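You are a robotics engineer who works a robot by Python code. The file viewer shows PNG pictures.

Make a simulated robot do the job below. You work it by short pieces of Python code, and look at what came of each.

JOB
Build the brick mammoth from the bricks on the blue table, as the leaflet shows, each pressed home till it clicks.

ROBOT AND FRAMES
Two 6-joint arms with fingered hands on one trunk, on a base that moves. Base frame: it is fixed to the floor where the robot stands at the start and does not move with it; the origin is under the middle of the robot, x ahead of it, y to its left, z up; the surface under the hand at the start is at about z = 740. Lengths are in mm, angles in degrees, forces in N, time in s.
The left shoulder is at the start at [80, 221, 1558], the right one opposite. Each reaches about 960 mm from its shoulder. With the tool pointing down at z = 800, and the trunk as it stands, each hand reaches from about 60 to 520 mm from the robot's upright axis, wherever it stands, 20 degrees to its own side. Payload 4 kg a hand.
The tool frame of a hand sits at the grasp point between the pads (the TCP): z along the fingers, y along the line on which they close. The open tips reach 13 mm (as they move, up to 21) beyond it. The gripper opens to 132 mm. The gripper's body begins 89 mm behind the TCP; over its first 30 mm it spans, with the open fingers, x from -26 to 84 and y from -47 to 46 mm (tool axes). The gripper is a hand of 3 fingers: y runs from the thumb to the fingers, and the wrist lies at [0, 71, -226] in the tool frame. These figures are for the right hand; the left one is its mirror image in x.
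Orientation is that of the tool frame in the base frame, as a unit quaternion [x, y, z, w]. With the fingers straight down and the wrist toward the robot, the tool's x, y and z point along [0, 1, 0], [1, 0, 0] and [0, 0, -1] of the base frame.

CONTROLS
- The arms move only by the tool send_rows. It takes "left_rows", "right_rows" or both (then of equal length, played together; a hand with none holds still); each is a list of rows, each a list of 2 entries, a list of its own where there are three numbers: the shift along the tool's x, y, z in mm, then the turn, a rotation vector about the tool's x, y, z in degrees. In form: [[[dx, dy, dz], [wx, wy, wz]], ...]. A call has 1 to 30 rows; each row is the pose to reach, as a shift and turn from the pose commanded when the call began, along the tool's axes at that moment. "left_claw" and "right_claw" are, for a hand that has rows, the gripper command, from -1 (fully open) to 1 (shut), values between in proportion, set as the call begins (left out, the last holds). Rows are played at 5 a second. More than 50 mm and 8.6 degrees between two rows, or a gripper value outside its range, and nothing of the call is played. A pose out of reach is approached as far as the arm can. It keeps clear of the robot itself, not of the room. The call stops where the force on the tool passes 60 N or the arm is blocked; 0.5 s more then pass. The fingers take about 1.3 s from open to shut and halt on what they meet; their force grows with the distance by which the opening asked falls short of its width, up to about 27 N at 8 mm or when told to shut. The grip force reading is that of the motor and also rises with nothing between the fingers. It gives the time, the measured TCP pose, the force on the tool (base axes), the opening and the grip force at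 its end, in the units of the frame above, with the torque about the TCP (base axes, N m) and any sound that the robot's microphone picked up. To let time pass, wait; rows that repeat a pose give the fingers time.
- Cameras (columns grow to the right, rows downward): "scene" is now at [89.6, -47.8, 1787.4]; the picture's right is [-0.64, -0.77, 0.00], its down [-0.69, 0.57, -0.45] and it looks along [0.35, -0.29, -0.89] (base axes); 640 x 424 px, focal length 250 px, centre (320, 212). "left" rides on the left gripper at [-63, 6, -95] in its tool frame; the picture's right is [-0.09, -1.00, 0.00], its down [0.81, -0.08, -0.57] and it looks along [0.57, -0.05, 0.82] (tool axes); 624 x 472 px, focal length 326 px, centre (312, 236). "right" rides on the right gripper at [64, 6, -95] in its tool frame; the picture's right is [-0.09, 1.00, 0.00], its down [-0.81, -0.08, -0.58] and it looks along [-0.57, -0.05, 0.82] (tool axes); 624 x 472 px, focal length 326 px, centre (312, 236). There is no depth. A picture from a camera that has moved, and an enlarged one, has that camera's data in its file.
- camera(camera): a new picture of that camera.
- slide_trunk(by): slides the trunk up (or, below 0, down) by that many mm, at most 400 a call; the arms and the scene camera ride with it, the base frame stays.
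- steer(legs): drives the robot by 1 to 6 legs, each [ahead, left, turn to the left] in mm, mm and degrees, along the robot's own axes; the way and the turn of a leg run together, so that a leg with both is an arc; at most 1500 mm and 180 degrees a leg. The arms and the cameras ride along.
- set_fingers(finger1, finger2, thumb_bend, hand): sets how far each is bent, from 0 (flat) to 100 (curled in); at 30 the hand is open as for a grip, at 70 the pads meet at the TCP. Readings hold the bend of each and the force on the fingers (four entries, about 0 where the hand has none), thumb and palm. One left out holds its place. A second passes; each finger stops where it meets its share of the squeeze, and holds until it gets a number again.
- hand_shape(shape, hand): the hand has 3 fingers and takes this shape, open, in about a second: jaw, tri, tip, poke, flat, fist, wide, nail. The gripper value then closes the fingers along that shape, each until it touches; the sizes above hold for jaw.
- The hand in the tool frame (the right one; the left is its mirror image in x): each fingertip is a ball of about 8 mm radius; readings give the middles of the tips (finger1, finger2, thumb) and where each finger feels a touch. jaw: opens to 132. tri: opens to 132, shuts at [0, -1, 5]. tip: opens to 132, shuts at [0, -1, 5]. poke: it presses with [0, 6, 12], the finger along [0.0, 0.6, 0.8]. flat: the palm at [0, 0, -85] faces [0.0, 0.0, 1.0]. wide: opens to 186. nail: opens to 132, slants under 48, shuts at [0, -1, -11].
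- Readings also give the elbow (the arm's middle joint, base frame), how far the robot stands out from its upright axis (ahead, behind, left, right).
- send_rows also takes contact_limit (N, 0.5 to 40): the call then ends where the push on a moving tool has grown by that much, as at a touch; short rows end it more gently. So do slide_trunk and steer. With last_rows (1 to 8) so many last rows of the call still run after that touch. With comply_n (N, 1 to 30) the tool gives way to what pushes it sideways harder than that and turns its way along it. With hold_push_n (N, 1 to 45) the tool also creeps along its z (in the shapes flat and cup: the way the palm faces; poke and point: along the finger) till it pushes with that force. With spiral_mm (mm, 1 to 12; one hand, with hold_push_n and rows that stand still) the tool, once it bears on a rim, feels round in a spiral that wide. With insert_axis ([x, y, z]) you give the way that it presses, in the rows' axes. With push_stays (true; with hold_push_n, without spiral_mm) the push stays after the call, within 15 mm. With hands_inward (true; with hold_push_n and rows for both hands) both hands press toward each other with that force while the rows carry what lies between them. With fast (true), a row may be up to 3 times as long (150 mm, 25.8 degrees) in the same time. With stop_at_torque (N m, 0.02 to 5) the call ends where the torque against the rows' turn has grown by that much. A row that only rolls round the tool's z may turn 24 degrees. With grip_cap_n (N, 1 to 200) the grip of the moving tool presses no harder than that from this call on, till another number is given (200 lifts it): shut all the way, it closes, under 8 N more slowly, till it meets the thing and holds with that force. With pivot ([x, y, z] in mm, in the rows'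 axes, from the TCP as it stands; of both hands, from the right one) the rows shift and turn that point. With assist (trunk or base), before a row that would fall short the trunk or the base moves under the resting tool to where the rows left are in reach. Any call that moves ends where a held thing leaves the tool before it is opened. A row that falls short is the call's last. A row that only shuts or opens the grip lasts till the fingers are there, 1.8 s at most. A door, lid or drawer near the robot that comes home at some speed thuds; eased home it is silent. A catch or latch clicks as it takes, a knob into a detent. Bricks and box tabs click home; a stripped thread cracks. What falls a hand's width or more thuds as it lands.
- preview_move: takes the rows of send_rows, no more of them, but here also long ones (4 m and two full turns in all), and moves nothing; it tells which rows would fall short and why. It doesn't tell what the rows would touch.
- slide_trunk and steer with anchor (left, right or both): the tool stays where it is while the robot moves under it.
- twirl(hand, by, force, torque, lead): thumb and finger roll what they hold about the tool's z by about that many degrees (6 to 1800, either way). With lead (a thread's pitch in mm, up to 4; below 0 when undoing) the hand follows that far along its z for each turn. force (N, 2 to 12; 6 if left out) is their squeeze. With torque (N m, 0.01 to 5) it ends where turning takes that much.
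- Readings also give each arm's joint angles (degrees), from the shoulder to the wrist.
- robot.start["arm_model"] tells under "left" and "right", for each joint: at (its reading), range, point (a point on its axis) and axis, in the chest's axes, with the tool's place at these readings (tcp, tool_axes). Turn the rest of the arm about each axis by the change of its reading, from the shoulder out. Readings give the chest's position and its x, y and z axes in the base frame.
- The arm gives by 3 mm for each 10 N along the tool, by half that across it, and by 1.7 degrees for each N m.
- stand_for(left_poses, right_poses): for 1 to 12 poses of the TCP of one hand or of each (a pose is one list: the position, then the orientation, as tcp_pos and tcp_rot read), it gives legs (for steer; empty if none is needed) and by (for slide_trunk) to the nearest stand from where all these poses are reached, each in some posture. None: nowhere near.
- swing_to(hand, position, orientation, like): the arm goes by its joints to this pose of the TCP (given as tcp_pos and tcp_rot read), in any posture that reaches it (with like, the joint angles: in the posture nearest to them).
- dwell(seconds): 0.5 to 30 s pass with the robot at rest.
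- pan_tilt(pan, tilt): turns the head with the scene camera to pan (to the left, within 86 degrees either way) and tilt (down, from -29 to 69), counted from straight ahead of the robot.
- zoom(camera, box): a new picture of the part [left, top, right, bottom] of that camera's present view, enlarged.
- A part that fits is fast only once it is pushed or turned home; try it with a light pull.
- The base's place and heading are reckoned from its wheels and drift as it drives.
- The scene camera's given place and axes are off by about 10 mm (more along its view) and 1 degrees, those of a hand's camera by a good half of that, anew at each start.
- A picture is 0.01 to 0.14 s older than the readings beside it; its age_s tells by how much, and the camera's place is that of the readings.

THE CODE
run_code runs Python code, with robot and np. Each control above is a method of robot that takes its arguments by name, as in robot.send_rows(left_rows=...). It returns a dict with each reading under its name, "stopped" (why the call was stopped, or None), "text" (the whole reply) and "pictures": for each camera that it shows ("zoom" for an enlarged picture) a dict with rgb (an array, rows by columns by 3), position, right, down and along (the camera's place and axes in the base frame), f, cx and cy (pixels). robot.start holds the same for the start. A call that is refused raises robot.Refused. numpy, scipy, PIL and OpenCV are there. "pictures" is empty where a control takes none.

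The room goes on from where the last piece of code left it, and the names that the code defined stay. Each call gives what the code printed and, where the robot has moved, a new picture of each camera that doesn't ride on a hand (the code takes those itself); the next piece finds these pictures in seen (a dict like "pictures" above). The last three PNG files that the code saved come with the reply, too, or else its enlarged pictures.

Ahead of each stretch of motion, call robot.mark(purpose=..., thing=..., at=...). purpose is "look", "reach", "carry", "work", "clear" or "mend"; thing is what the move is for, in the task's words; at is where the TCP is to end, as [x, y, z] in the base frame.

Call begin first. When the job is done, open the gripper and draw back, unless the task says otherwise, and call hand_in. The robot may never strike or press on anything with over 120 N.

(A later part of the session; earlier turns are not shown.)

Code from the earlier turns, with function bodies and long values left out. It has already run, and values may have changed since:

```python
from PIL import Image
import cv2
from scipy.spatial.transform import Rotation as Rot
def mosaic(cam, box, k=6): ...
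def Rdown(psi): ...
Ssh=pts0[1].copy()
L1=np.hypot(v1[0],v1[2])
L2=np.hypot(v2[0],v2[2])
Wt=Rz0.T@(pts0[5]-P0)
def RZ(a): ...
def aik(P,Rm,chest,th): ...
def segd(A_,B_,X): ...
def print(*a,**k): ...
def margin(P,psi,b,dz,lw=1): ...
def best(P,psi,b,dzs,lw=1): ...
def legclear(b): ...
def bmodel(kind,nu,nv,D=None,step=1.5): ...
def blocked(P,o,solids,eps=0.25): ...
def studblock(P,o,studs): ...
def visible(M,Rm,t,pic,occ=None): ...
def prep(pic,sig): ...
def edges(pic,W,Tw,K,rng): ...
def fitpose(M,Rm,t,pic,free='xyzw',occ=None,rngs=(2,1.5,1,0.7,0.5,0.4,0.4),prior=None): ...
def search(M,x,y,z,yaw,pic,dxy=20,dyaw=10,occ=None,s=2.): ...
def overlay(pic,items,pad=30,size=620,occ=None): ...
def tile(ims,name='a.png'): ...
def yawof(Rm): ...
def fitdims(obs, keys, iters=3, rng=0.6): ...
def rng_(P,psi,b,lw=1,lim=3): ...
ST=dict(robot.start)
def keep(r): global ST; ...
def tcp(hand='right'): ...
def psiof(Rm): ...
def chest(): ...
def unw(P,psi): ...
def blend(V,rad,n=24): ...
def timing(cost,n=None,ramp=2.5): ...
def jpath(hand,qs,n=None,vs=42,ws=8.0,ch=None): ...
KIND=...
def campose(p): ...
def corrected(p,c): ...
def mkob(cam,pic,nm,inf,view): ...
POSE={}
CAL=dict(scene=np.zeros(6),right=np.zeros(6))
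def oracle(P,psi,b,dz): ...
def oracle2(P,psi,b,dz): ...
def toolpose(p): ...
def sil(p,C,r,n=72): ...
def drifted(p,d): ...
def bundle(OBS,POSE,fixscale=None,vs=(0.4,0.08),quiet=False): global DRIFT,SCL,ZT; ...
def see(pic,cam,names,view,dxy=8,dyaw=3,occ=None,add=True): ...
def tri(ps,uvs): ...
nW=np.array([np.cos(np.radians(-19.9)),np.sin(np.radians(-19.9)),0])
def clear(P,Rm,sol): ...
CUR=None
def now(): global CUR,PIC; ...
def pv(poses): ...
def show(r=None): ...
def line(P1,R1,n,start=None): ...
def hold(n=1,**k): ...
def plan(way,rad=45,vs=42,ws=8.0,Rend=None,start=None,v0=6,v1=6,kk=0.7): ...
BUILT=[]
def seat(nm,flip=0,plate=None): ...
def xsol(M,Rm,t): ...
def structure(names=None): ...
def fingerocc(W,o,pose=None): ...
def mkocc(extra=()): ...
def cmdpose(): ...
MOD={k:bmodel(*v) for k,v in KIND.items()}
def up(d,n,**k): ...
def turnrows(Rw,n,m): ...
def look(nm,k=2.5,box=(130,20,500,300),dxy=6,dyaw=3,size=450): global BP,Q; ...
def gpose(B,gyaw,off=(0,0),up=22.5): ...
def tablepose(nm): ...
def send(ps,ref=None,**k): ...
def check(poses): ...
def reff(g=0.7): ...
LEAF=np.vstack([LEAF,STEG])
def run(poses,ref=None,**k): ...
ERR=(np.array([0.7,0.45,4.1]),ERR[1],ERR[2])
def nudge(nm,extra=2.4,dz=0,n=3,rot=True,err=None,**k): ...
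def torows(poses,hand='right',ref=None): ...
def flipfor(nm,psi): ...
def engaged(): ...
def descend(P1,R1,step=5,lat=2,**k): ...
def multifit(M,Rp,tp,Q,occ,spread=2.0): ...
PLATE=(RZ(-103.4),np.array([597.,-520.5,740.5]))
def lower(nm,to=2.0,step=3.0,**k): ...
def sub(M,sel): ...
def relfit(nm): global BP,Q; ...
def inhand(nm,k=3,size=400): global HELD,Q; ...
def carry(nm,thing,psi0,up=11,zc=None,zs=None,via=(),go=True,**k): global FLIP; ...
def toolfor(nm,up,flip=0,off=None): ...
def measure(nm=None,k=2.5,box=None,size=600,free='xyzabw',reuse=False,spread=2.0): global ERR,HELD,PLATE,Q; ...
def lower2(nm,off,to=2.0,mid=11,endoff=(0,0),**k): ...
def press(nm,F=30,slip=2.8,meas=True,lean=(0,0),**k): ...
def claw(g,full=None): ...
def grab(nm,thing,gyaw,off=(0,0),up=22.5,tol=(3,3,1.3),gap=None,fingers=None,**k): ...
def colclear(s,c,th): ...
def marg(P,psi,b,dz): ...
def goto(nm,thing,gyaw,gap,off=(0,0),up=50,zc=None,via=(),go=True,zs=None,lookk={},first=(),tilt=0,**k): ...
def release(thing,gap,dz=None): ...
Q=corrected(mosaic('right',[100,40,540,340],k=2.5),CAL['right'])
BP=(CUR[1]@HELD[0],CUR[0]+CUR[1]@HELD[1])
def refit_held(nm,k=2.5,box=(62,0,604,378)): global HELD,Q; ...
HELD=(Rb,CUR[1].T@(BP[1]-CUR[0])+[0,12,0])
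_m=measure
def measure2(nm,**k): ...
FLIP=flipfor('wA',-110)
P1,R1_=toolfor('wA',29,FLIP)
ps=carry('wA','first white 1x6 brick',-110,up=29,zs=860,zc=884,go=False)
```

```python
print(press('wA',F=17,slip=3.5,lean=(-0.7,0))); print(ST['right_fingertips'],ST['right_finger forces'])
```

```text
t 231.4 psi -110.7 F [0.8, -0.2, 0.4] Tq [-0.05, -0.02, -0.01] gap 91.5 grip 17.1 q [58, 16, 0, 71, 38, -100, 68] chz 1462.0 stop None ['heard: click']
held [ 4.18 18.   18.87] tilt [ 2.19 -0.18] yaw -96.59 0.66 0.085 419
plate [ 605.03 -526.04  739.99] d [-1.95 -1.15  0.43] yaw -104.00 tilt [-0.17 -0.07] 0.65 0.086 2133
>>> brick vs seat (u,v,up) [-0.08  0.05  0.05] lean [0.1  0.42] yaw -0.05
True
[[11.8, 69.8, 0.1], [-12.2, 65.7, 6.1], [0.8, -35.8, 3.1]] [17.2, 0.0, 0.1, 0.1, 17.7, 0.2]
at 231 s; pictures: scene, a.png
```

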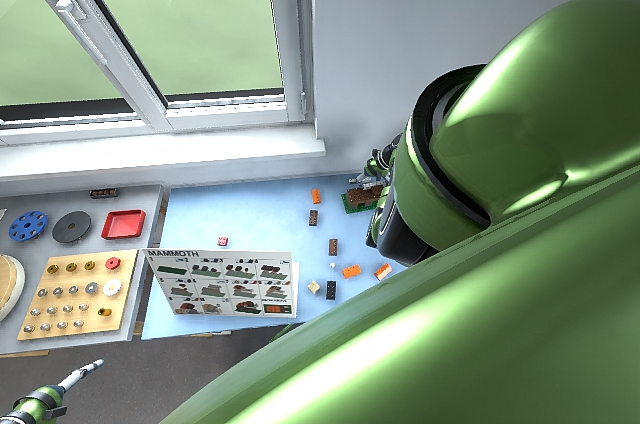

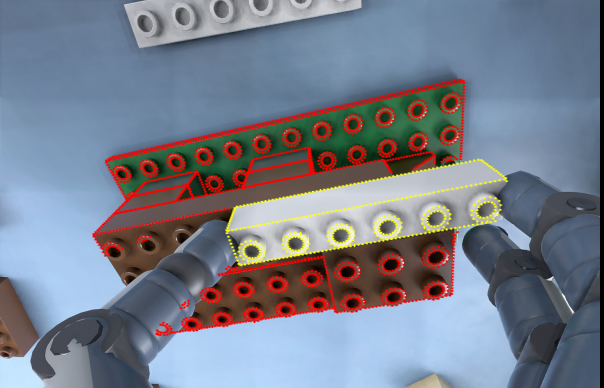

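```python
BUILT.append('wA')
robot.mark(purpose='clear',thing='first white 1x6 brick',at=list(CUR[0]+[0,0,60]))
r=keep(robot.set_fingers(finger1=28,thumb_bend=42,hand='right')); now(); show(); print(r['right_fingertips'],r['right_finger forces'])
GT=dict(ang=0,axis=0,pt=(0,0))
def gpose(B,gyaw,off=(0,0),up=22.5):
    Rm,t=B; P=t+Rm@np.array([off[0],off[1],0])+[0,0,up]; Rt=Rdown(yawof(Rm)+gyaw)
    if GT['ang']:
        M=t+Rm@np.array([*GT['pt'],0])+[0,0,up-4.7]; Rw=Rot.from_rotvec(RZ(yawof(Rm))[:,GT['axis']]*np.radians(GT['ang'])).as_matrix(); P=M+Rw@(P-M); Rt=Rw@Rt
    return P,Rt
GT.update(ang=-5,axis=0); POSE['wB'][:2]+=[-1,0.5]
WG=dict(gyaw=-6.3,off=(-0.55,-5.1))
P1,R1_=gpose(tablepose('wB'),up=22.3,**WG); c,th=chest(); s=aik(P1,R1_,c,th); print(P1,psiof(R1_),'wrist n',nW@s[2],s[0],clear(P1,R1_,s))
kw=dict(up=48,zc=868,zs=892,via=[(575,-520,895,-20),(650,-545,890,58)],ws=8.45)
ps=goto('wB','second white 1x6 brick',WG['gyaw'],None,off=WG['off'],go=False,**kw)
for p,r_ in ps[::2]:
    s=aik(p,r_,c,th); tips=np.array(ST['right_fingertips'])@r_.T+p; cam=p+r_@[70,0,-89]
    print(p.round(),round(psiof(r_)),round(np.degrees(np.arccos(min(1,-r_[2,2])))),'tips z',tips[:,2].min().round(),'n',(tips@nW).max().round(),'cam',cam[2].round(),(cam@nW).round(),np.round(clear(p,r_,s)))
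```

```text
t 232.8 psi -110.7 F [-0.6, 0.0, 0.3] Tq [0.03, -0.01, -0.01] gap 116.2 grip 0.1 q [58, 16, 0, 71, 38, -100, 68] chz 1462.2 stop None 
[[11.5, 76.0, 4.1], [-12.5, 70.6, 6.3], [-0.6, -54.9, 3.6]] [0.0, 0.0, 0.1, 0.0, 0.1, 0.1]
[ 703.5  -554.04  762.83] 66.127051266018 wrist n 835.2724787407868 [ 38.27  27.72   0.    40.53 -42.78 -69.9  -72.12] ((184.14564344037234), (5.727521259213177))
29 rows; qmin [  38.   -2.   50.  -41. -111.  -85.] max [ 59.  25. 104.  39. -75.  68.] leaf,wall,column [132.   6. 199.] tilt 31
psi 66.127051266018 every row is in reach
[ 622. -544.  832.] -111 4 tips z 825.0 n 781.0 cam 926.0 834.0 [132.  50.]
[ 621. -544.  866.] -110 12 tips z 860.0 n 782.0 cam 968.0 820.0 [162.  65.]
[ 614. -540.  887.] -96 19 tips z 875.0 n 791.0 cam 991.0 797.0 [173.  86.]
[ 606. -536.  892.] -82 24 tips z 873.0 n 797.0 cam 994.0 772.0 [169. 111.]
[ 597. -532.  894.] -66 28 tips z 867.0 n 800.0 cam 988.0 746.0 [166. 120.]
[ 591. -528.  894.] -49 31 tips z 863.0 n 800.0 cam 977.0 722.0 [163. 122.]
[ 589. -526.  894.] -29 31 tips z 863.0 n 801.0 cam 966.0 703.0 [159. 121.]
[ 591. -526.  894.] -11 30 tips z 866.0 n 803.0 cam 957.0 690.0 [155. 117.]
[ 598. -528.  893.] 5 27 tips z 872.0 n 809.0 cam 952.0 683.0 [150. 109.]
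[ 612. -532.  893.] 20 22 tips z 878.0 n 819.0 cam 953.0 686.0 [147.  97.]
[ 627. -537.  891.] 34 16 tips z 883.0 n 825.0 cam 958.0 695.0 [146.  86.]
[ 646. -543.  888.] 49 11 tips z 884.0 n 830.0 cam 962.0 712.0 [148.  65.]
[ 690. -552.  871.] 64 7 tips z 865.0 n 857.0 cam 950.0 756.0 [154.  26.]
[ 704. -554.  814.] 66 6 tips z 809.0 n 868.0 cam 896.0 772.0 [166.   8.]
[ 704. -554.  789.] 66 5 tips z 784.0 n 868.0 cam 871.0 773.0 [174.   6.]
at 233 s; pictures: scene
```

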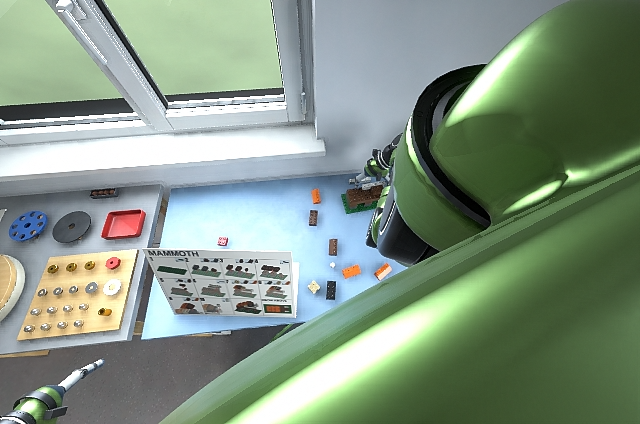

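```python
WG=dict(gyaw=-6.3,off=(-11,-4.4))
goto('wB','second white 1x6 brick',WG['gyaw'],None,off=WG['off'],lookk=dict(box=(60,20,600,320),size=600),**kw)
print(ST['right_fingertips']); P1,R1_=gpose(BP,up=22.3,**WG); print(CUR[1].T@(P1-CUR[0])); tile([PIC['rgb']],'b.png')
```

```text
29 rows; qmin [  39.   -2.   50.  -41. -111.  -86.] max [ 59.  25. 104.  39. -74.  68.] leaf,wall,column [132.   6. 199.] tilt 31
t 239.1 psi 66.0 F [-0.4, -0.2, 0.2] Tq [0.02, 0.01, 0.02] gap 116.4 grip 0.0 q [39, 24, 0, 52, -41, -75, -78] chz 1461.2 stop None 
   at [ 700.51 -561.95  787.81] miss [ 0.83  1.84 -0.66] [ 0.31  0.12 -0.01] e0 [ 0.1 -0.3 -0.1]
wB [ 700.02 -549.3   740.49] yaw 72.40 d [0.8 2.8] 0.73 0.061 430
[[11.5, 76.0, 4.1], [-12.5, 70.6, 6.3], [-0.6, -54.9, 3.6]]
[ 2.45  0.52 24.55]
at 239 s; pictures: scene, a.png, b.png
```

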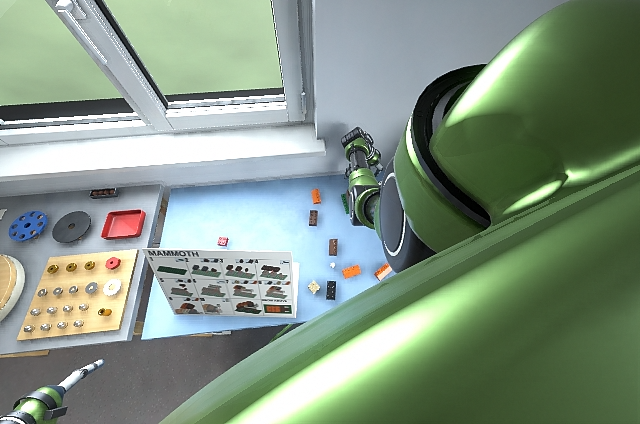

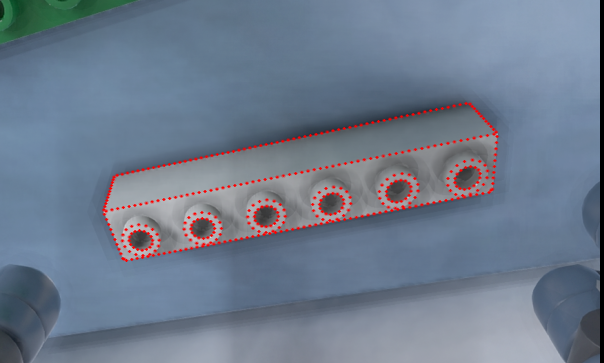

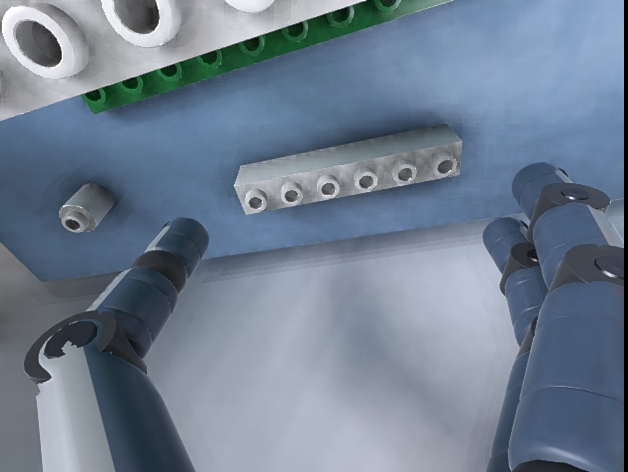

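```python
def relfit(nm):
    global Q,BP
    box=[208,100,416,310] if max(KIND[nm][1:])<5 and not relfit.wide else [120,20,560,340]
    Q=corrected(mosaic('right',box,k=2.5),CAL['right']); x,y=BP[1][:2]; rd=nm[0]=='r'
    Rm,t=search(MOD[nm],x,y,BP[1][2],yawof(BP[0]),Q,dxy=4,dyaw=0)
    Rm,t,inf=fitpose(MOD[nm],Rm,t,Q,free='xyz' if rd else 'xyzw',occ=mkocc()); BP=(Rm,t); return inf['inl']
relfit.wide=True
inl=grab('wB','second white 1x6 brick',WG['gyaw'],off=WG['off'],up=22.0,tol=(2,3,1.2),fingers=dict(finger1=43,thumb_bend=50))
if inl and inl<0.6: refit_held('wB')
```

```text
t 240.6 psi 66.1 F [0.0, -1.0, -0.4] Tq [-0.03, -0.01, -0.02] gap 116.4 grip 0.1 q [39, 27, 0, 43, -42, -70, -74] chz 1461.2 stop None 
   at [ 701.57 -564.09  762.63] miss [ 1.08 -3.1  -0.23] [-0.17  0.18 -0.08] e0 [ 2.5 -0.  -0.2]
   to go (tool axes) [0.61 0.97 0.13] 0.7 [[11.5, 76.0, 4.1], [-12.5, 70.6, 6.3], [-0.6, -54.9, 3.6]]
t 242.1 psi 66.2 F [0.0, -0.9, 1.6] Tq [-0.06, 0.04, 0.02] gap 92.1 grip 10.8 q [39, 27, 0, 43, -43, -70, -74] chz 1461.2 stop None 
[[12.3, 62.0, 6.0], [-12.5, 70.6, 6.3], [0.2, -44.8, 5.2]] [37.0, 32.0, 47.0] [10.2, 0.1, 0.1, 0.0, 10.8, 0.1] [[10.5, 56.7, 6.2], None, [0.1, -38.3, 5.5]]
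held [ 7.48  9.53 21.91] tilt [-4.62 -0.4 ] yaw 83.19 0.7 0.069 400
   tips in brick [[52.9, -0.2, 15.1], [58.5, -25.8, 16.7], [-54.5, 0.6, 17.6]]
at 242 s; pictures: scene, a.png
```

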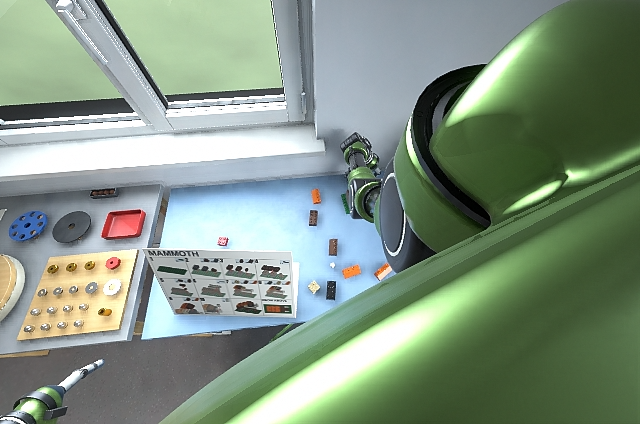

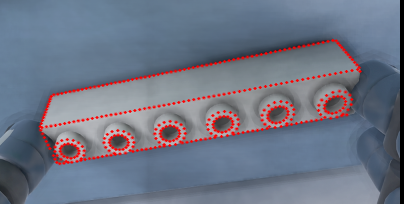

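```python
r=keep(robot.set_fingers(finger1=47,thumb_bend=53,hand='right')); now(); show(); print(r['right_fingertips'],r['right_bend'],r['right_finger forces'])
inl=refit_held('wB')
OFF=np.array([0,-4.,0]); ps=carry('wB','second white 1x6 brick',70,up=29,zs=878,zc=884,go=False,rad=28)
for p,r_ in ps:
    b_=p+r_@HELD[1]; print(b_.round(),(PLATE[0].T@(b_-PLATE[1])).round(),end=' | ')
```

```text
t 243.0 psi 66.2 F [-1.5, 0.7, 0.6] Tq [-0.05, 0.02, 0.0] gap 92.5 grip 8.4 q [39, 27, 0, 43, -43, -70, -74] chz 1461.2 stop None 
[[10.9, 64.2, 4.0], [-12.5, 70.6, 6.3], [-0.3, -42.8, 3.9]] [36.0, 32.0, 50.0] [8.2, 0.1, 0.1, 0.1, 8.5, 0.0]
held [ 7.49 11.69 21.01] tilt [-4.58 -0.59] yaw 83.25 0.68 0.06 [[52.9, -1.5, 16.1], [56.4, -25.6, 15.7], [-54.7, 0.1, 18.2]]
11 rows; qmin [  39.    2.   43.  -43.  -88. -100.] max [ 47.  27.  95. -39. -71. -74.] leaf,wall,column [137.   4. 225.] tilt 5
psi 69.17361096269246 every row is in reach
[ 701. -551.  750.] [ 1. 99. 10.] | [ 701. -551.  765.] [ 1. 99. 24.] | [ 701. -551.  786.] [ 1. 99. 46.] | [ 701. -551.  820.] [ 1. 99. 80.] | [ 687. -551.  854.] [  4.  86. 114.] | [ 648. -551.  859.] [ 13.  48. 119.] | [ 611. -551.  861.] [ 22.  12. 121.] | [ 586. -550.  860.] [ 28. -12. 120.] | [ 573. -550.  850.] [ 31. -25. 110.] | [ 570. -550.  840.] [ 32. -28. 100.] | [ 570. -550.  833.] [ 32. -28.  93.] |
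at 243 s; pictures: scene, a.png
```

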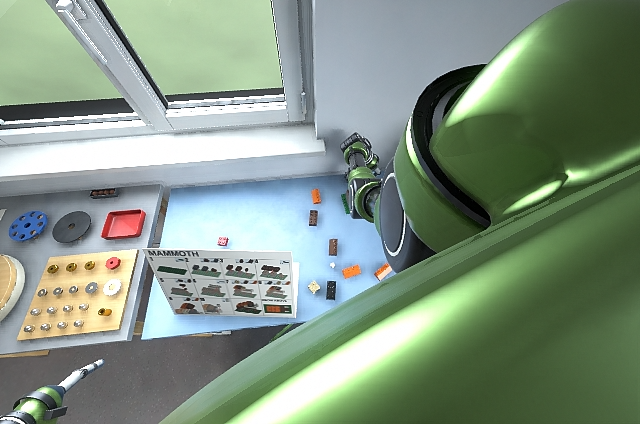

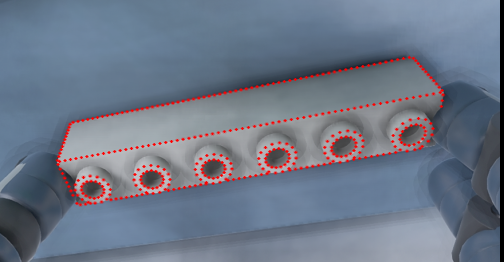

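```python
P1,R1_=toolfor('wB',29,FLIP); robot.mark(purpose='carry',thing='second white 1x6 brick',at=list(P1))
send(ps,ref=reff(1.0)); print(ST['right_fingertips'],ST['right_finger forces']); measure2('wB')
```

```text
t 245.8 psi 69.4 F [-0.9, -0.7, 0.2] Tq [0.0, 0.01, 0.02] gap 92.6 grip 8.7 q [47, 2, 0, 93, -38, -82, -99] chz 1461.6 stop None 
   at [ 572.29 -564.34  854.78] miss [ 1.18 -1.12  0.27] [ 0.2  -0.24  0.07] e0 [ 1.  -1.8 -1.1]
[[10.9, 64.2, 4.0], [-12.5, 70.6, 6.3], [-0.3, -42.8, 3.9]] [8.2, 0.0, 0.1, 0.0, 8.2, 0.1]
held [ 7.44 11.87 21.15] tilt [-4.92 -0.58] yaw 83.27 0.7 0.058 [[52.7, -1.3, 16.3], [56.3, -25.4, 15.9], [-54.8, 0.3, 18.4]]
held [ 7.44 11.87 21.15] tilt [-4.94 -0.59] yaw 83.26 0.7 0.057 398
plate [ 606.   -522.85  740.62] d [0.97 3.19 0.63] yaw -104.10 tilt [ 0.19 -0.14] 0.64 0.092 2389
>>> brick vs seat (u,v,up) [ 3.94 -3.15 28.38] lean [ 0.31 -0.19] yaw 0.16
at 246 s; pictures: scene, a.png
```

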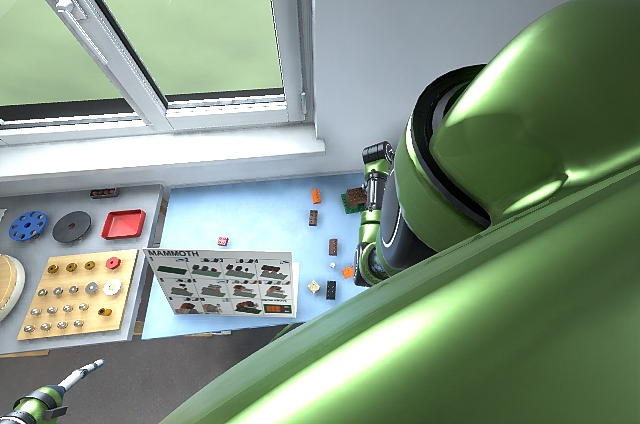

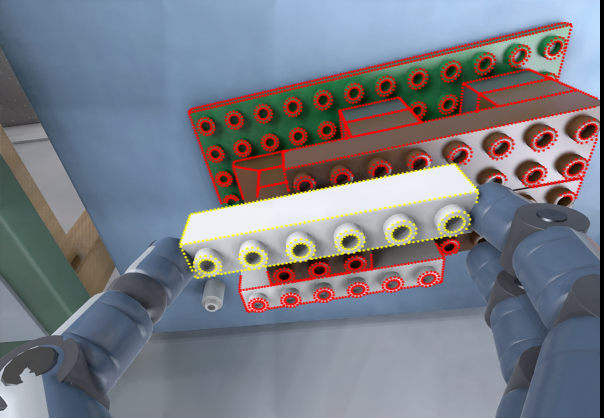

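```python
OFF=np.zeros(3); lower2('wB',(0,-2.2),contact_limit=8,endoff=(0,0.2))
```

```text
t 247.7 psi 69.3 F [0.3, 0.4, 1.7] Tq [0.11, 0.0, 0.01] gap 92.6 grip 7.9 q [46, 2, 0, 88, -40, -80, -96] chz 1461.6 stop None 
   at [ 575.16 -561.27  828.64] miss [-1.31 -0.1   0.19] [-0.17 -0.11  0.18] e0 [ 1.7 -1.1  1.2]
held [ 7.74 12.09 20.74] tilt [-5.92 -0.68] yaw 83.24 0.7 0.063 393
plate [ 604.65 -522.6   739.91] d [-1.35  0.24 -0.71] yaw -103.99 tilt [ 0.13 -0.16] 0.67 0.084 2218
>>> brick vs seat (u,v,up) [0.04 0.02 3.27] lean [0.04 0.87] yaw 0.11
at 248 s; pictures: scene, a.png
```

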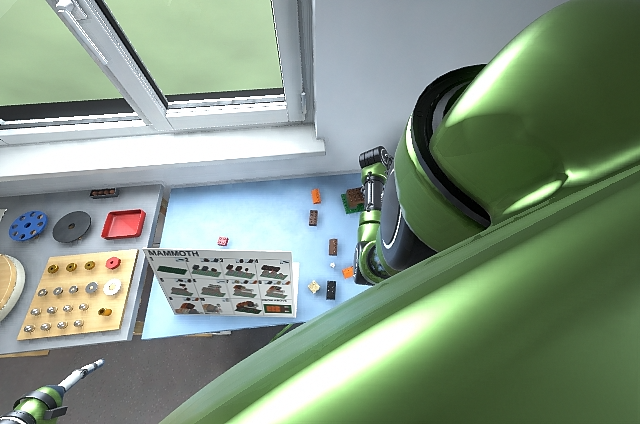

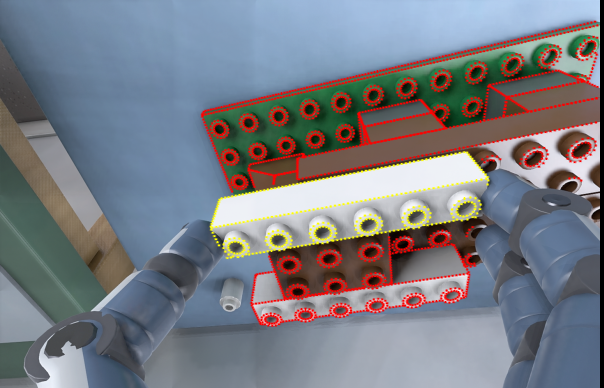

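```python
robot.mark(purpose='work',thing='press the second white 1x6 brick home',at=list(toolfor('wB',0,FLIP)[0]))
print(press('wB',F=15,slip=4,lean=(-1.2,0))); print(ST['right_fingertips'],ST['right_finger forces'])
```

```text
t 249.7 psi 69.2 F [-1.0, -0.7, -0.9] Tq [-0.09, -0.01, 0.01] gap 92.9 grip 8.2 q [46, 2, 0, 87, -40, -79, -95] chz 1461.4 stop None 
held [ 7.88 12.1  18.08] tilt [-6.8  -3.17] yaw 83.48 0.73 0.065 396
plate [ 607.14 -521.92  740.07] d [2.5  0.68 0.16] yaw -103.90 tilt [ 0.22 -0.14] 0.66 0.085 2110
>>> brick vs seat (u,v,up) [-0.05 -0.03  1.12] lean [2.45 1.54] yaw 0.03
False
[[12.8, 63.8, 3.8], [-12.5, 70.6, 6.3], [0.6, -43.1, 4.2]] [7.6, 0.1, 0.0, 0.1, 8.1, 0.0]
at 250 s; pictures: scene, a.png
```

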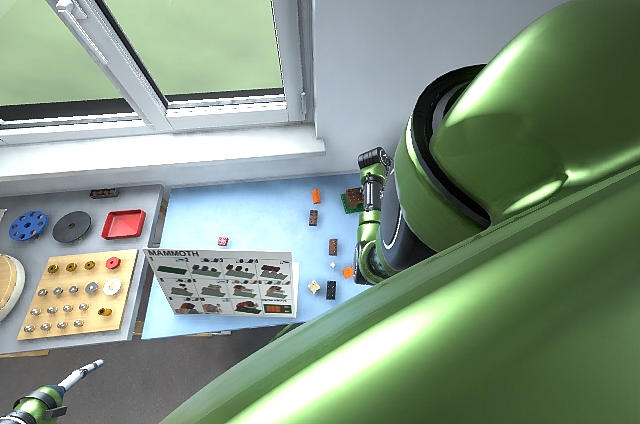

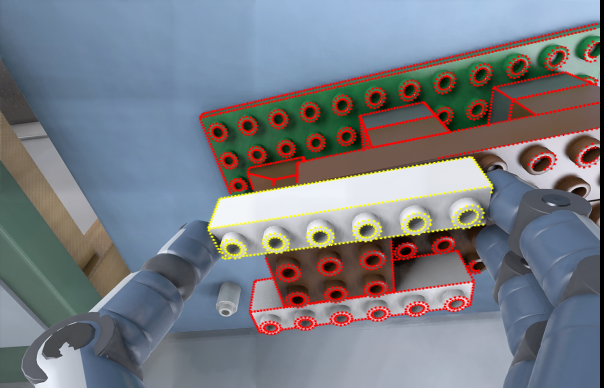

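```python
B0=(CUR[1]@HELD[0],CUR[0]+CUR[1]@HELD[1])
robot.mark(purpose='work',thing='press the second white 1x6 brick home from above',at=list(CUR[0]+[0,0,20]))
ax=CUR[1].T@np.array([0,0,1.])
r=keep(robot.send_rows(right_rows=[[(ax*z).round(3).tolist(),[0,0,0]] for z in (0,0,0,6,16,25)],right_claw=claw(130))); now(); show(); print(r['right_fingertips'])
stud=PLATE[1]+PLATE[0]@np.array([(6.4-6)*16,-24,6.4+19.2*4+4.17])
R1_=Rdown(82); P1=stud+[0,0,8+8]-R1_@np.array([12,35.5,5])
print(P1,CUR[0]); run(line(P1,R1_,3)+[(P1,R1_)]*3,right_claw=claw(55))
def tipsplate(): return [(PLATE[0].T@(CUR[0]+CUR[1]@np.array(tp)-PLATE[1])).round(1).tolist() for tp in ST['right_fingertips']]
HELD=(CUR[1].T@B0[0],CUR[1].T@(B0[1]-CUR[0])); measure('wB'); print(tipsplate(),ST['right_fingertips'])
```

```text
t 252.7 psi 69.2 F [0.3, -0.3, -0.1] Tq [0.01, 0.0, -0.01] gap 182.3 grip 0.0 q [46, 2, 0, 92, -40, -82, -98] chz 1461.6 stop None 
[[11.8, 100.4, -12.4], [-11.6, 98.7, -11.1], [-0.4, -101.0, -13.4]]
[ 589.59 -559.4   848.53] [ 577.71 -562.    851.31]
t 254.5 psi 81.9 F [-0.5, -0.9, 0.0] Tq [0.02, 0.0, 0.03] gap 69.0 grip 0.1 q [45, 5, 0, 89, -37, -79, -110] chz 1461.6 stop None 
   at [ 590.44 -559.68  849.05] miss [ 0.85 -0.28  0.52] [ 0.07  0.3  -0.08] e0 [ 1.3 -0.5  0.9]
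held [15.61  9.7  42.82] tilt [-1.18 -2.55] yaw 95.90 0.73 0.068 377
plate [ 606.97 -522.56  741.1 ] d [-0.17 -0.64  1.03] yaw -103.94 tilt [ 0.18 -0.06] 0.65 0.082 2203
>>> brick vs seat (u,v,up) [-0.07 -0.08  1.15] lean [2.4  1.55] yaw -0.05
[[-1.3, -24.4, 102.5], [-1.7, 0.1, 103.1], [82.9, -2.8, 103.6]] [[12.6, 42.8, 5.5], [-11.8, 40.7, 4.8], [-0.3, -43.2, 4.3]]
at 255 s; pictures: scene, a.png
```

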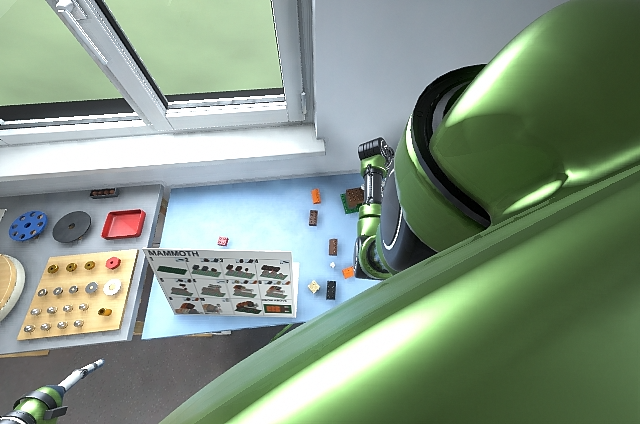

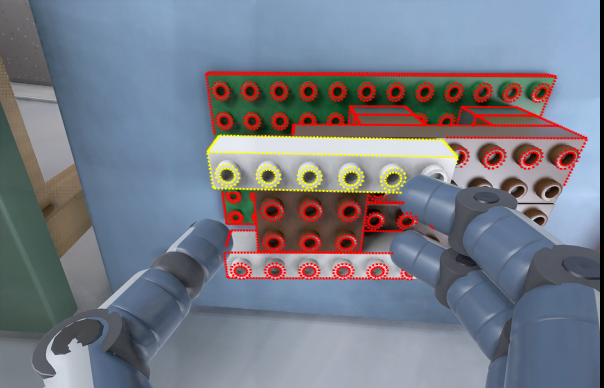

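```python
def claw(g): return float(np.clip(1-2*g/186,-1,1))
def poke(zs,**k):
    ax=CUR[1].T@-PLATE[0][:,2]
    r=keep(robot.send_rows(right_rows=[[(ax*z).round(3).tolist(),[0,0,0]] for z in zs],**k)); now(); show(); return r
B0=(CUR[1]@HELD[0],CUR[0]+CUR[1]@HELD[1])
r=poke([0,2,5,9,13,17,19,19,19,11,2])
HELD=(CUR[1].T@B0[0],CUR[1].T@(B0[1]-CUR[0]-[0,0,1])); measure('wB'); print(tipsplate())
```

```text
t 257.6 psi 81.9 F [0.0, -0.8, -0.8] Tq [0.01, -0.01, -0.03] gap 52.1 grip 0.1 q [45, 4, 0, 89, -37, -78, -110] chz 1461.5 stop None ['heard: click']
held [14.5   9.59 40.68] tilt [0.22 0.05] yaw 95.79 0.68 0.066 338
plate [ 606.19 -520.4   741.16] d [-0.78  2.17  0.06] yaw -103.96 tilt [ 0.22 -0.19] 0.64 0.079 2098
>>> brick vs seat (u,v,up) [ 0.04 -0.01 -0.09] lean [ 0.04 -0.09] yaw 0.05
[[7.3, -24.4, 97.7], [3.9, -0.2, 100.0], [75.6, -4.8, 99.9]]
at 258 s; pictures: scene, a.png
```

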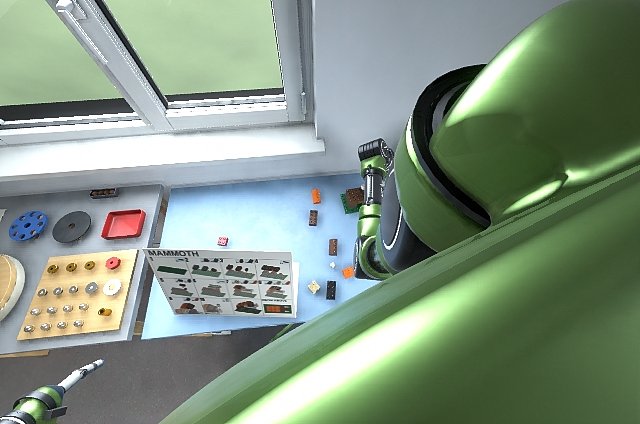

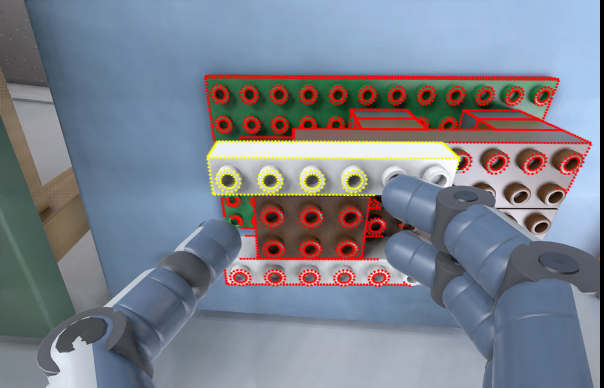

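```python
import inspect
if 'wB' not in BUILT: BUILT.append('wB')
GT['ang']=0
print(BUILT, GT, OFF, FLIP, ERR, PLATE)
```

```text
['greyA', 'greyB', 's22', 'b12A', 'b24B', 'b24C', 'b28B', 'b28A', 'b12B', 'b23', 'wA', 'wB'] {'ang': 0, 'axis': 0, 'pt': (0, 0)} [0. 0. 0.] 180 (array([ 0.04, -0.01, -0.09]), array([ 0.04, -0.09]), (0.05398786722557247)) (array([[-0.24,  0.97,  0.  ],
       [-0.97, -0.24, -0.  ],
       [-0.  , -0.  ,  1.  ]]), array([ 606.19, -520.4 ,  741.16]))
at 258 s; pictures: none, as the robot has not moved
```

```python
p=robot.camera(camera='scene')['pictures']['scene']
Image.fromarray(cv2.resize(p['rgb'],None,fx=2,fy=2,interpolation=cv2.INTER_CUBIC)).save('s.png')
now(); Image.fromarray(PIC['rgb']).save('r.png')
print(ST['text'])
```

```text
t: 257.6
left_tcp_pos: [320.8, 424.8, 955.2]
left_tcp_rot: [-0.569, 0.823, 0.0, 0.0]
left_ft_force: [-0.1, -0.2, 0.1]
left_wrist_torque: [0.02, 0.0, -0.02]
left_finger_gap: 131.9
left_gripper_force: 0.2
left_shape: jaw
left_bend: [30.0, 30.0, 30.0]
left_finger forces: [0.0, 0.1, 0.0, 0.0, 0.0, 0.1]
left_fingertips: [[-11.3, 73.4, 4.7], [12.1, 74.5, 4.4], [-0.3, -74.3, 4.3]]
left_joint angles: [54.2, -7.0, 0.0, 119.6, 42.3, -106.7, 105.4]
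left_elbow: [131.9, 141.0, 1084.2]
right_tcp_pos: [589.3, -558.9, 845.1]
right_tcp_rot: [0.071, 0.997, 0.001, -0.003]
right_ft_force: [0.0, -0.8, -0.8]
right_wrist_torque: [0.01, -0.01, -0.03]
right_finger_gap: 52.1
right_gripper_force: 0.1
right_shape: wide
right_bend: [54.0, 53.0, 53.0]
right_finger forces: [0.1, 0.1, 0.1, 0.1, 0.1, 0.0]
right_fingertips: [[12.4, 34.3, 6.9], [-12.0, 35.2, 4.6], [-0.1, -35.7, 4.6]]
right_joint angles: [45.3, 4.5, 0.0, 88.7, -37.2, -78.4, -109.9]
right_elbow: [301.5, -311.0, 1090.5]
right joints allow a turn about the tool's z of: [60.0, -50.0]
trunk travel left (down, up): [-713.0, 127.0]
robot x, y, heading: [113.3, -83.9, 14.7]
stands out: [433.0, 290.0, 547.0, 648.0]
chest position: [115.0, -85.6, 1461.5]
chest axes: [[0.9683, 0.2499, -0.0012], [-0.2499, 0.9683, 0.0002], [0.0012, 0.0001, 1.0]]
head pan, tilt: [-39.7, 63.1]
heard: click
at 258 s; pictures: s.png, r.png
```

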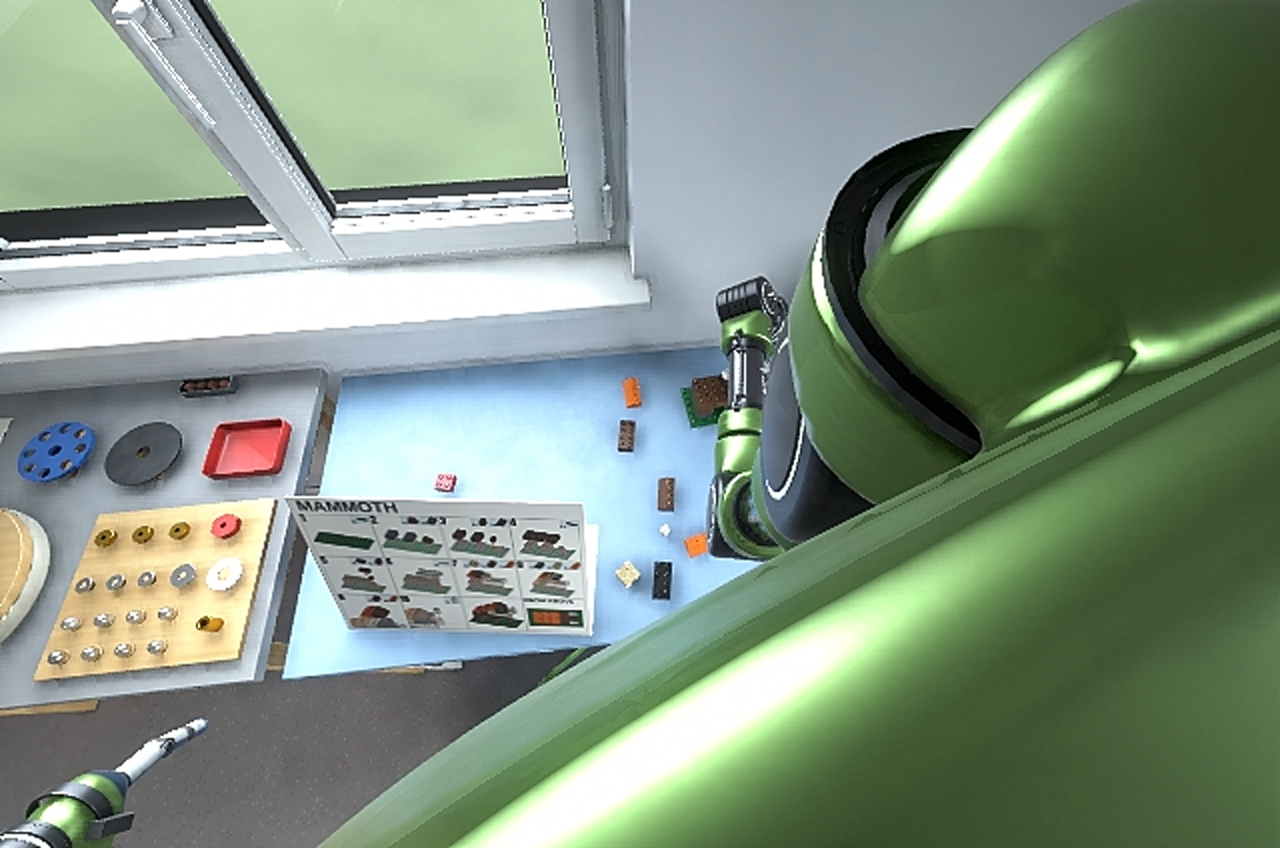

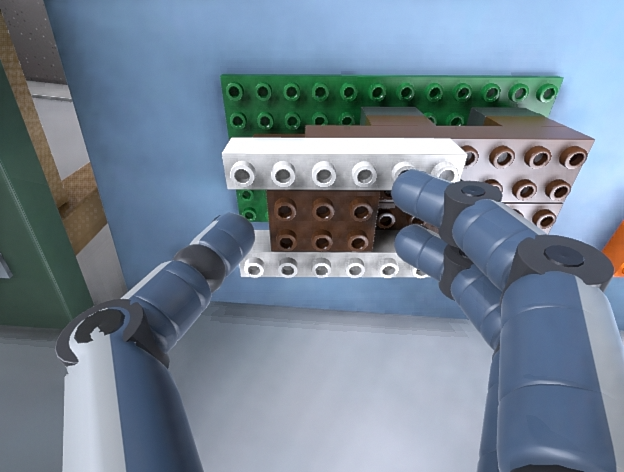

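```python
m=mosaic('scene',[140,240,304,324],k=6)
im=m['rgb']
# rectify the leaflet
src=np.float32([[(287/2-140)*6,(495/2-240)*6],[(585/2-140)*6,(502/2-240)*6],[(594/2-140)*6,(636/2-240)*6],[(350/2-140)*6,(630/2-240)*6]])
dst=np.float32([[0,0],[1500,0],[1500,1060],[0,1060]])
w=cv2.warpPerspective(im,cv2.getPerspectiveTransform(src,dst),(1500,1060),flags=cv2.INTER_CUBIC)
Image.fromarray(w).save('a.png')
import os; print(sorted(os.listdir('.')))
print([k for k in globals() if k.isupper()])
```

```text
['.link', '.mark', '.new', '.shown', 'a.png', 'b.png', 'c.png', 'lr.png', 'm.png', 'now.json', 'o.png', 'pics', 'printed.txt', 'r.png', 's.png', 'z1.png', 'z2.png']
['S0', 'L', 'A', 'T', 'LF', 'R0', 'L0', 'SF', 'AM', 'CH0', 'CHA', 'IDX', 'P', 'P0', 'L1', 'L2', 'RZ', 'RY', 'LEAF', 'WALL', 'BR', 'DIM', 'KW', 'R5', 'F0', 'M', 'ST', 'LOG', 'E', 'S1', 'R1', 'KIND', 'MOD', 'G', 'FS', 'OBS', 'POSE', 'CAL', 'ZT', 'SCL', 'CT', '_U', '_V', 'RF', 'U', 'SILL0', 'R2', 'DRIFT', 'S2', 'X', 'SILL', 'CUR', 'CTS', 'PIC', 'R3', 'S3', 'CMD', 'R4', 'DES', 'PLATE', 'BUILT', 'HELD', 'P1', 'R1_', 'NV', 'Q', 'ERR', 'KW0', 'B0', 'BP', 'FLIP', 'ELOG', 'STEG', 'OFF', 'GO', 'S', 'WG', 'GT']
at 258 s; pictures: a.png
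```

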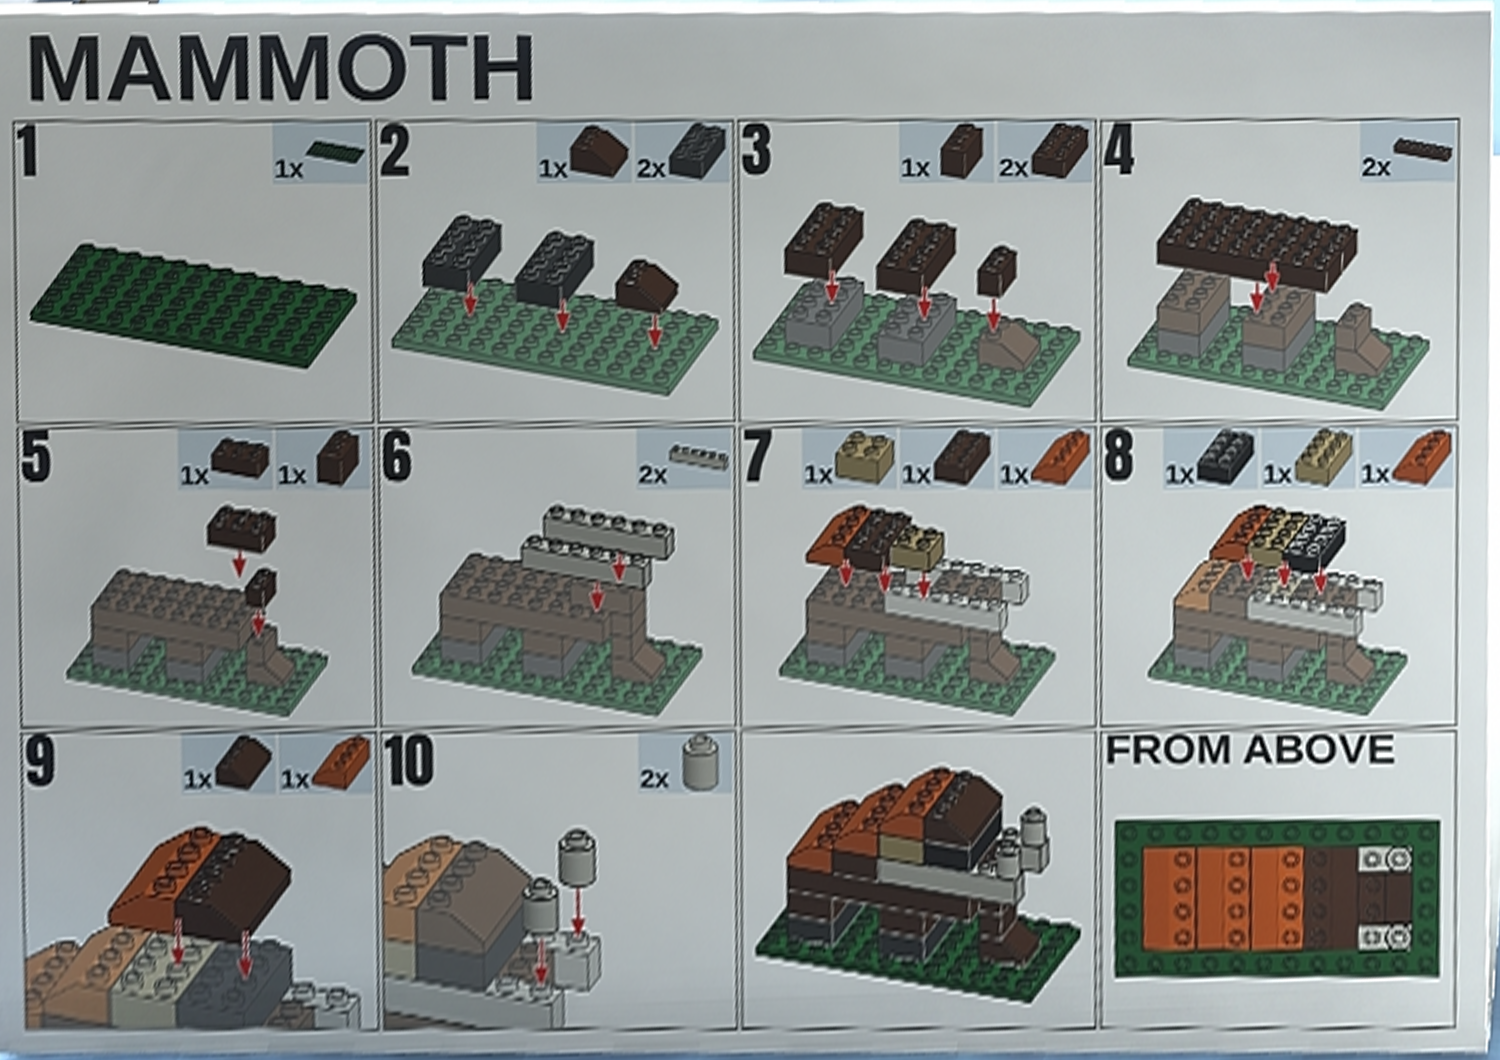

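```python
relfit.wide=False
ps=goto('t22','tan 2x2 brick',180,None,up=50,zc=850,zs=885,go=False)
print([ (p.round().tolist(),round(psiof(r))) for p,r in ps])
c,th=chest()
for p,r in ps[::3]:
    s=aik(p,r,c,th); print(s[0].round(), s[1].round(), np.round(clear(p,r,s)))
```

```text
20 rows; qmin [ -41.  -44.   89.  -37.  -81. -150.] max [  45.    5.  126.  -19.  -45. -110.] leaf,wall,column [ 11. 110.  22.] tilt 0
psi 197.47409753686895 right hand would fall short: row 9, 10, 11, 12, 13, 14, 15, 16, 17, 18, 19, 20 (row 9: the arm would meet the robot's body; short by 28.0 mm and 7.0 degrees; another posture of the arm reaches the last pose; with assist the robot looks for a place from which t
[([589.0, -559.0, 854.0], 82), ([587.0, -556.0, 867.0], 83), ([580.0, -543.0, 881.0], 87), ([565.0, -517.0, 881.0], 94), ([550.0, -491.0, 879.0], 102), ([535.0, -465.0, 876.0], 110), ([520.0, -438.0, 874.0], 118), ([505.0, -412.0, 872.0], 126), ([490.0, -386.0, 869.0], 134), ([475.0, -359.0, 867.0], 142), ([460.0, -333.0, 865.0], 149), ([445.0, -306.0, 862.0], 157), ([430.0, -280.0, 860.0], 165), ([415.0, -254.0, 857.0], 173), ([400.0, -227.0, 855.0], -179), ([385.0, -201.0, 853.0], -171), ([371.0, -177.0, 838.0], -164), ([368.0, -172.0, 815.0], -163), ([368.0, -172.0, 800.0], -163), ([368.0, -172.0, 790.0], -163)]
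[  45.    5.    0.   89.  -37.  -79. -110.] [ 304. -315. 1092.] [147. 110.]
[  42.   -3.    0.  103.  -34.  -78. -122.] [ 258. -287. 1086.] [151. 147.]
[  36.  -18.    0.  115.  -27.  -67. -136.] [ 169. -249. 1094.] [153. 182.]
[  26.  -31.    0.  123.  -21.  -56. -147.] [  85. -245. 1121.] [134. 214.]
[   7.  -41.    0.  126.  -20.  -49. -149.] [  28. -307. 1154.] [ 90. 273.]
[ -28.  -44.    0.  126.  -28.  -50. -134.] [  69. -436. 1167.] [ 30. 348.]
[ -41.  -41.    0.  115.  -34.  -46. -124.] [ 120. -456. 1154.] [ 11. 379.]
at 258 s; pictures: scene
```

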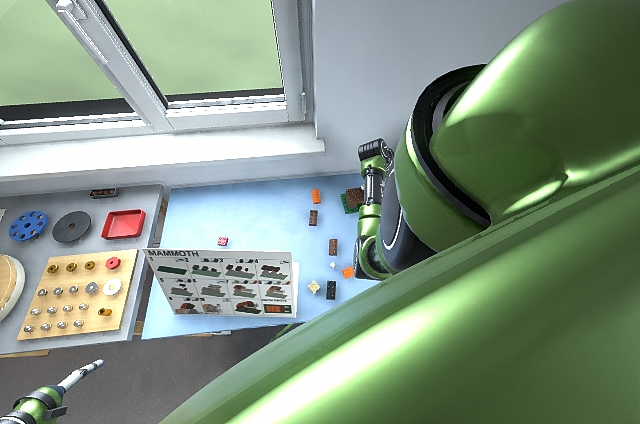

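```python
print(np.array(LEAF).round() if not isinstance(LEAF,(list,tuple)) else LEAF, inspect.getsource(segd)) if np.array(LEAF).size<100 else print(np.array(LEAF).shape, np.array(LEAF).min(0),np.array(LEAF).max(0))
print(Ssh,Wt,L1,L2)
def caps(P,Rm,sol):
    q,E,W,S=sol; P=np.asarray(P,float)
    cp=[(S,E,60),(E,E+.4*(W-E),80),(E,W,45),(W,W+[0,0,1e-3],62),(W,P+Rm@[0,0,-140],45),(P+Rm@[0,0,-140],P+Rm@[0,0,-90],47),(P+Rm@[0,0,-125],P+Rm@[66,6,-97],24),(P+Rm@[0,45,-30],P+Rm@[0,-45,-30],26)]
    return np.round([segd(a,b,LEAF)-r for a,b,r in cp])
c,th=chest()
def col(E,c=c): return np.hypot(*np.maximum([(RZ(-th)@(E-c))[0]+70,abs((RZ(-th)@(E-c))[1])-125],0))
for psi in (197.5,-72.5):
    for z in (790,762):
        for dz in (0,60,120):
            cc=c+[0,0,dz]; P=np.array([368,-172,z]); s=aik(P,Rdown(psi),cc,th)
            print(psi,z,dz,None if s is None else (s[0].round(),caps(P,Rdown(psi),s),round(col(s[1]))))
```

```text
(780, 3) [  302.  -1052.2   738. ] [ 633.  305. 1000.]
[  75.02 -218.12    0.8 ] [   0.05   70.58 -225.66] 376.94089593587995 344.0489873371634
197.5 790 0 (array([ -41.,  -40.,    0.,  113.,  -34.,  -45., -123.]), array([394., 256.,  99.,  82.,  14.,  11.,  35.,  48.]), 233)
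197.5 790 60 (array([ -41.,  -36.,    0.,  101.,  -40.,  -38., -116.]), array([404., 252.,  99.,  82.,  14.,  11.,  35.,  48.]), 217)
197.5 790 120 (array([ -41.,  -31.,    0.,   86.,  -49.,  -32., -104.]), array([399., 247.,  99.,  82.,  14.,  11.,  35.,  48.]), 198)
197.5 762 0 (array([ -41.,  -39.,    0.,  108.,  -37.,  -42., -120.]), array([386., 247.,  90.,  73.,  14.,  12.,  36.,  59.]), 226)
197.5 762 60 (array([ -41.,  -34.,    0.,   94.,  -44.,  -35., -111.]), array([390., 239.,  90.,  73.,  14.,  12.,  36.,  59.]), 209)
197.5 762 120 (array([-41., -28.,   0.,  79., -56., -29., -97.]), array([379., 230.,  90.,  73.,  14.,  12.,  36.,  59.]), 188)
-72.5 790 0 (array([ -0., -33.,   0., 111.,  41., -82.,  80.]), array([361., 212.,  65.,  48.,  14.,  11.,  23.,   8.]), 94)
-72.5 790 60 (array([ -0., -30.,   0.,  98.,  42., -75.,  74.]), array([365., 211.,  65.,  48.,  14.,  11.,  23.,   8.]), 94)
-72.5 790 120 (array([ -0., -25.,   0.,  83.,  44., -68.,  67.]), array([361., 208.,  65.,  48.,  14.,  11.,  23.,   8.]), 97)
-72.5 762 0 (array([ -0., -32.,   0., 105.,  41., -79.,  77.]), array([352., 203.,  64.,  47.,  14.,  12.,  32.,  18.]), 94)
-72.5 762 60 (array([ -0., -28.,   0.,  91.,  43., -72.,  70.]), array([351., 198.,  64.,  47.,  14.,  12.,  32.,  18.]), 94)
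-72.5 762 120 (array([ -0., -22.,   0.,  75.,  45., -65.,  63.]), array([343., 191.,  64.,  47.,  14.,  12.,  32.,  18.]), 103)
at 258 s; pictures: none, as the robot has not moved
```

```python
via=[(560,-390,878,118),(465,-255,858,168)]
ps=goto('t22','tan 2x2 brick',180,None,up=50,zc=835,zs=885,via=via,rad=80,go=False)
for p,r in ps[::2]:
    s=aik(p,r,c,th); print(p.round(),round(psiof(r)),s[0].round(), caps(p,r,s), round(col(s[1])))
```

```text
20 rows; qmin [ -41.  -42.   89.  -37.  -81. -146.] max [  45.    5.  123.  -22.  -45. -111.] leaf,wall,column [ 11. 111.  62.] tilt 0
psi 197.47409753686895 right hand would fall short: row 10, 11, 12, 13, 14, 15, 16, 17, 18, 19, 20 (row 10: the arm would meet the robot's body; short by 19.0 mm and 6.0 degrees; another posture of the arm reaches the last pose; with assist the robot looks for a place from which the
[ 589. -558.  854.] 82 [  45.    5.    0.   89.  -37.  -79. -111.] [178. 155. 190. 249. 181. 174. 200. 148.] 243
[ 585. -535.  876.] 87 [  43.    2.    0.   96.  -36.  -81. -115.] [178. 151. 186. 277. 207. 197. 225. 169.] 223
[ 574. -470.  881.] 101 [  35.   -6.    0.  106.  -34.  -78. -122.] [195. 138. 173. 242. 259. 262. 279. 234.] 171
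[ 557. -406.  877.] 116 [  27.  -14.    0.  112.  -32.  -74. -127.] [232. 134. 156. 179. 196. 241. 263. 234.] 121
[ 533. -354.  872.] 132 [  20.  -21.    0.  117.  -28.  -67. -133.] [275. 153. 137. 130. 147. 184. 207. 186.] 80
[ 504. -311.  866.] 147 [  13.  -28.    0.  121.  -25.  -61. -140.] [321. 183. 114.  97. 112. 133. 156. 148.] 62
[ 472. -269.  859.] 163 [   4.  -34.    0.  123.  -22.  -54. -145.] [361. 218.  95.  78.  77.  83. 107. 114.] 81
[ 431. -227.  850.] 178 [ -10.  -39.    0.  123.  -22.  -49. -144.] [392. 252.  91.  74.  40.  38.  64.  85.] 129
[ 384. -185.  831.] -167 [ -32.  -42.    0.  121.  -29.  -48. -132.] [405. 269. 104.  87.  20.  16.  40.  50.] 212
[ 369. -172.  800.] -163 [ -41.  -41.    0.  115.  -34.  -46. -124.] [397. 259. 102.  85.  15.  12.  35.  45.] 234
at 258 s; pictures: scene
```

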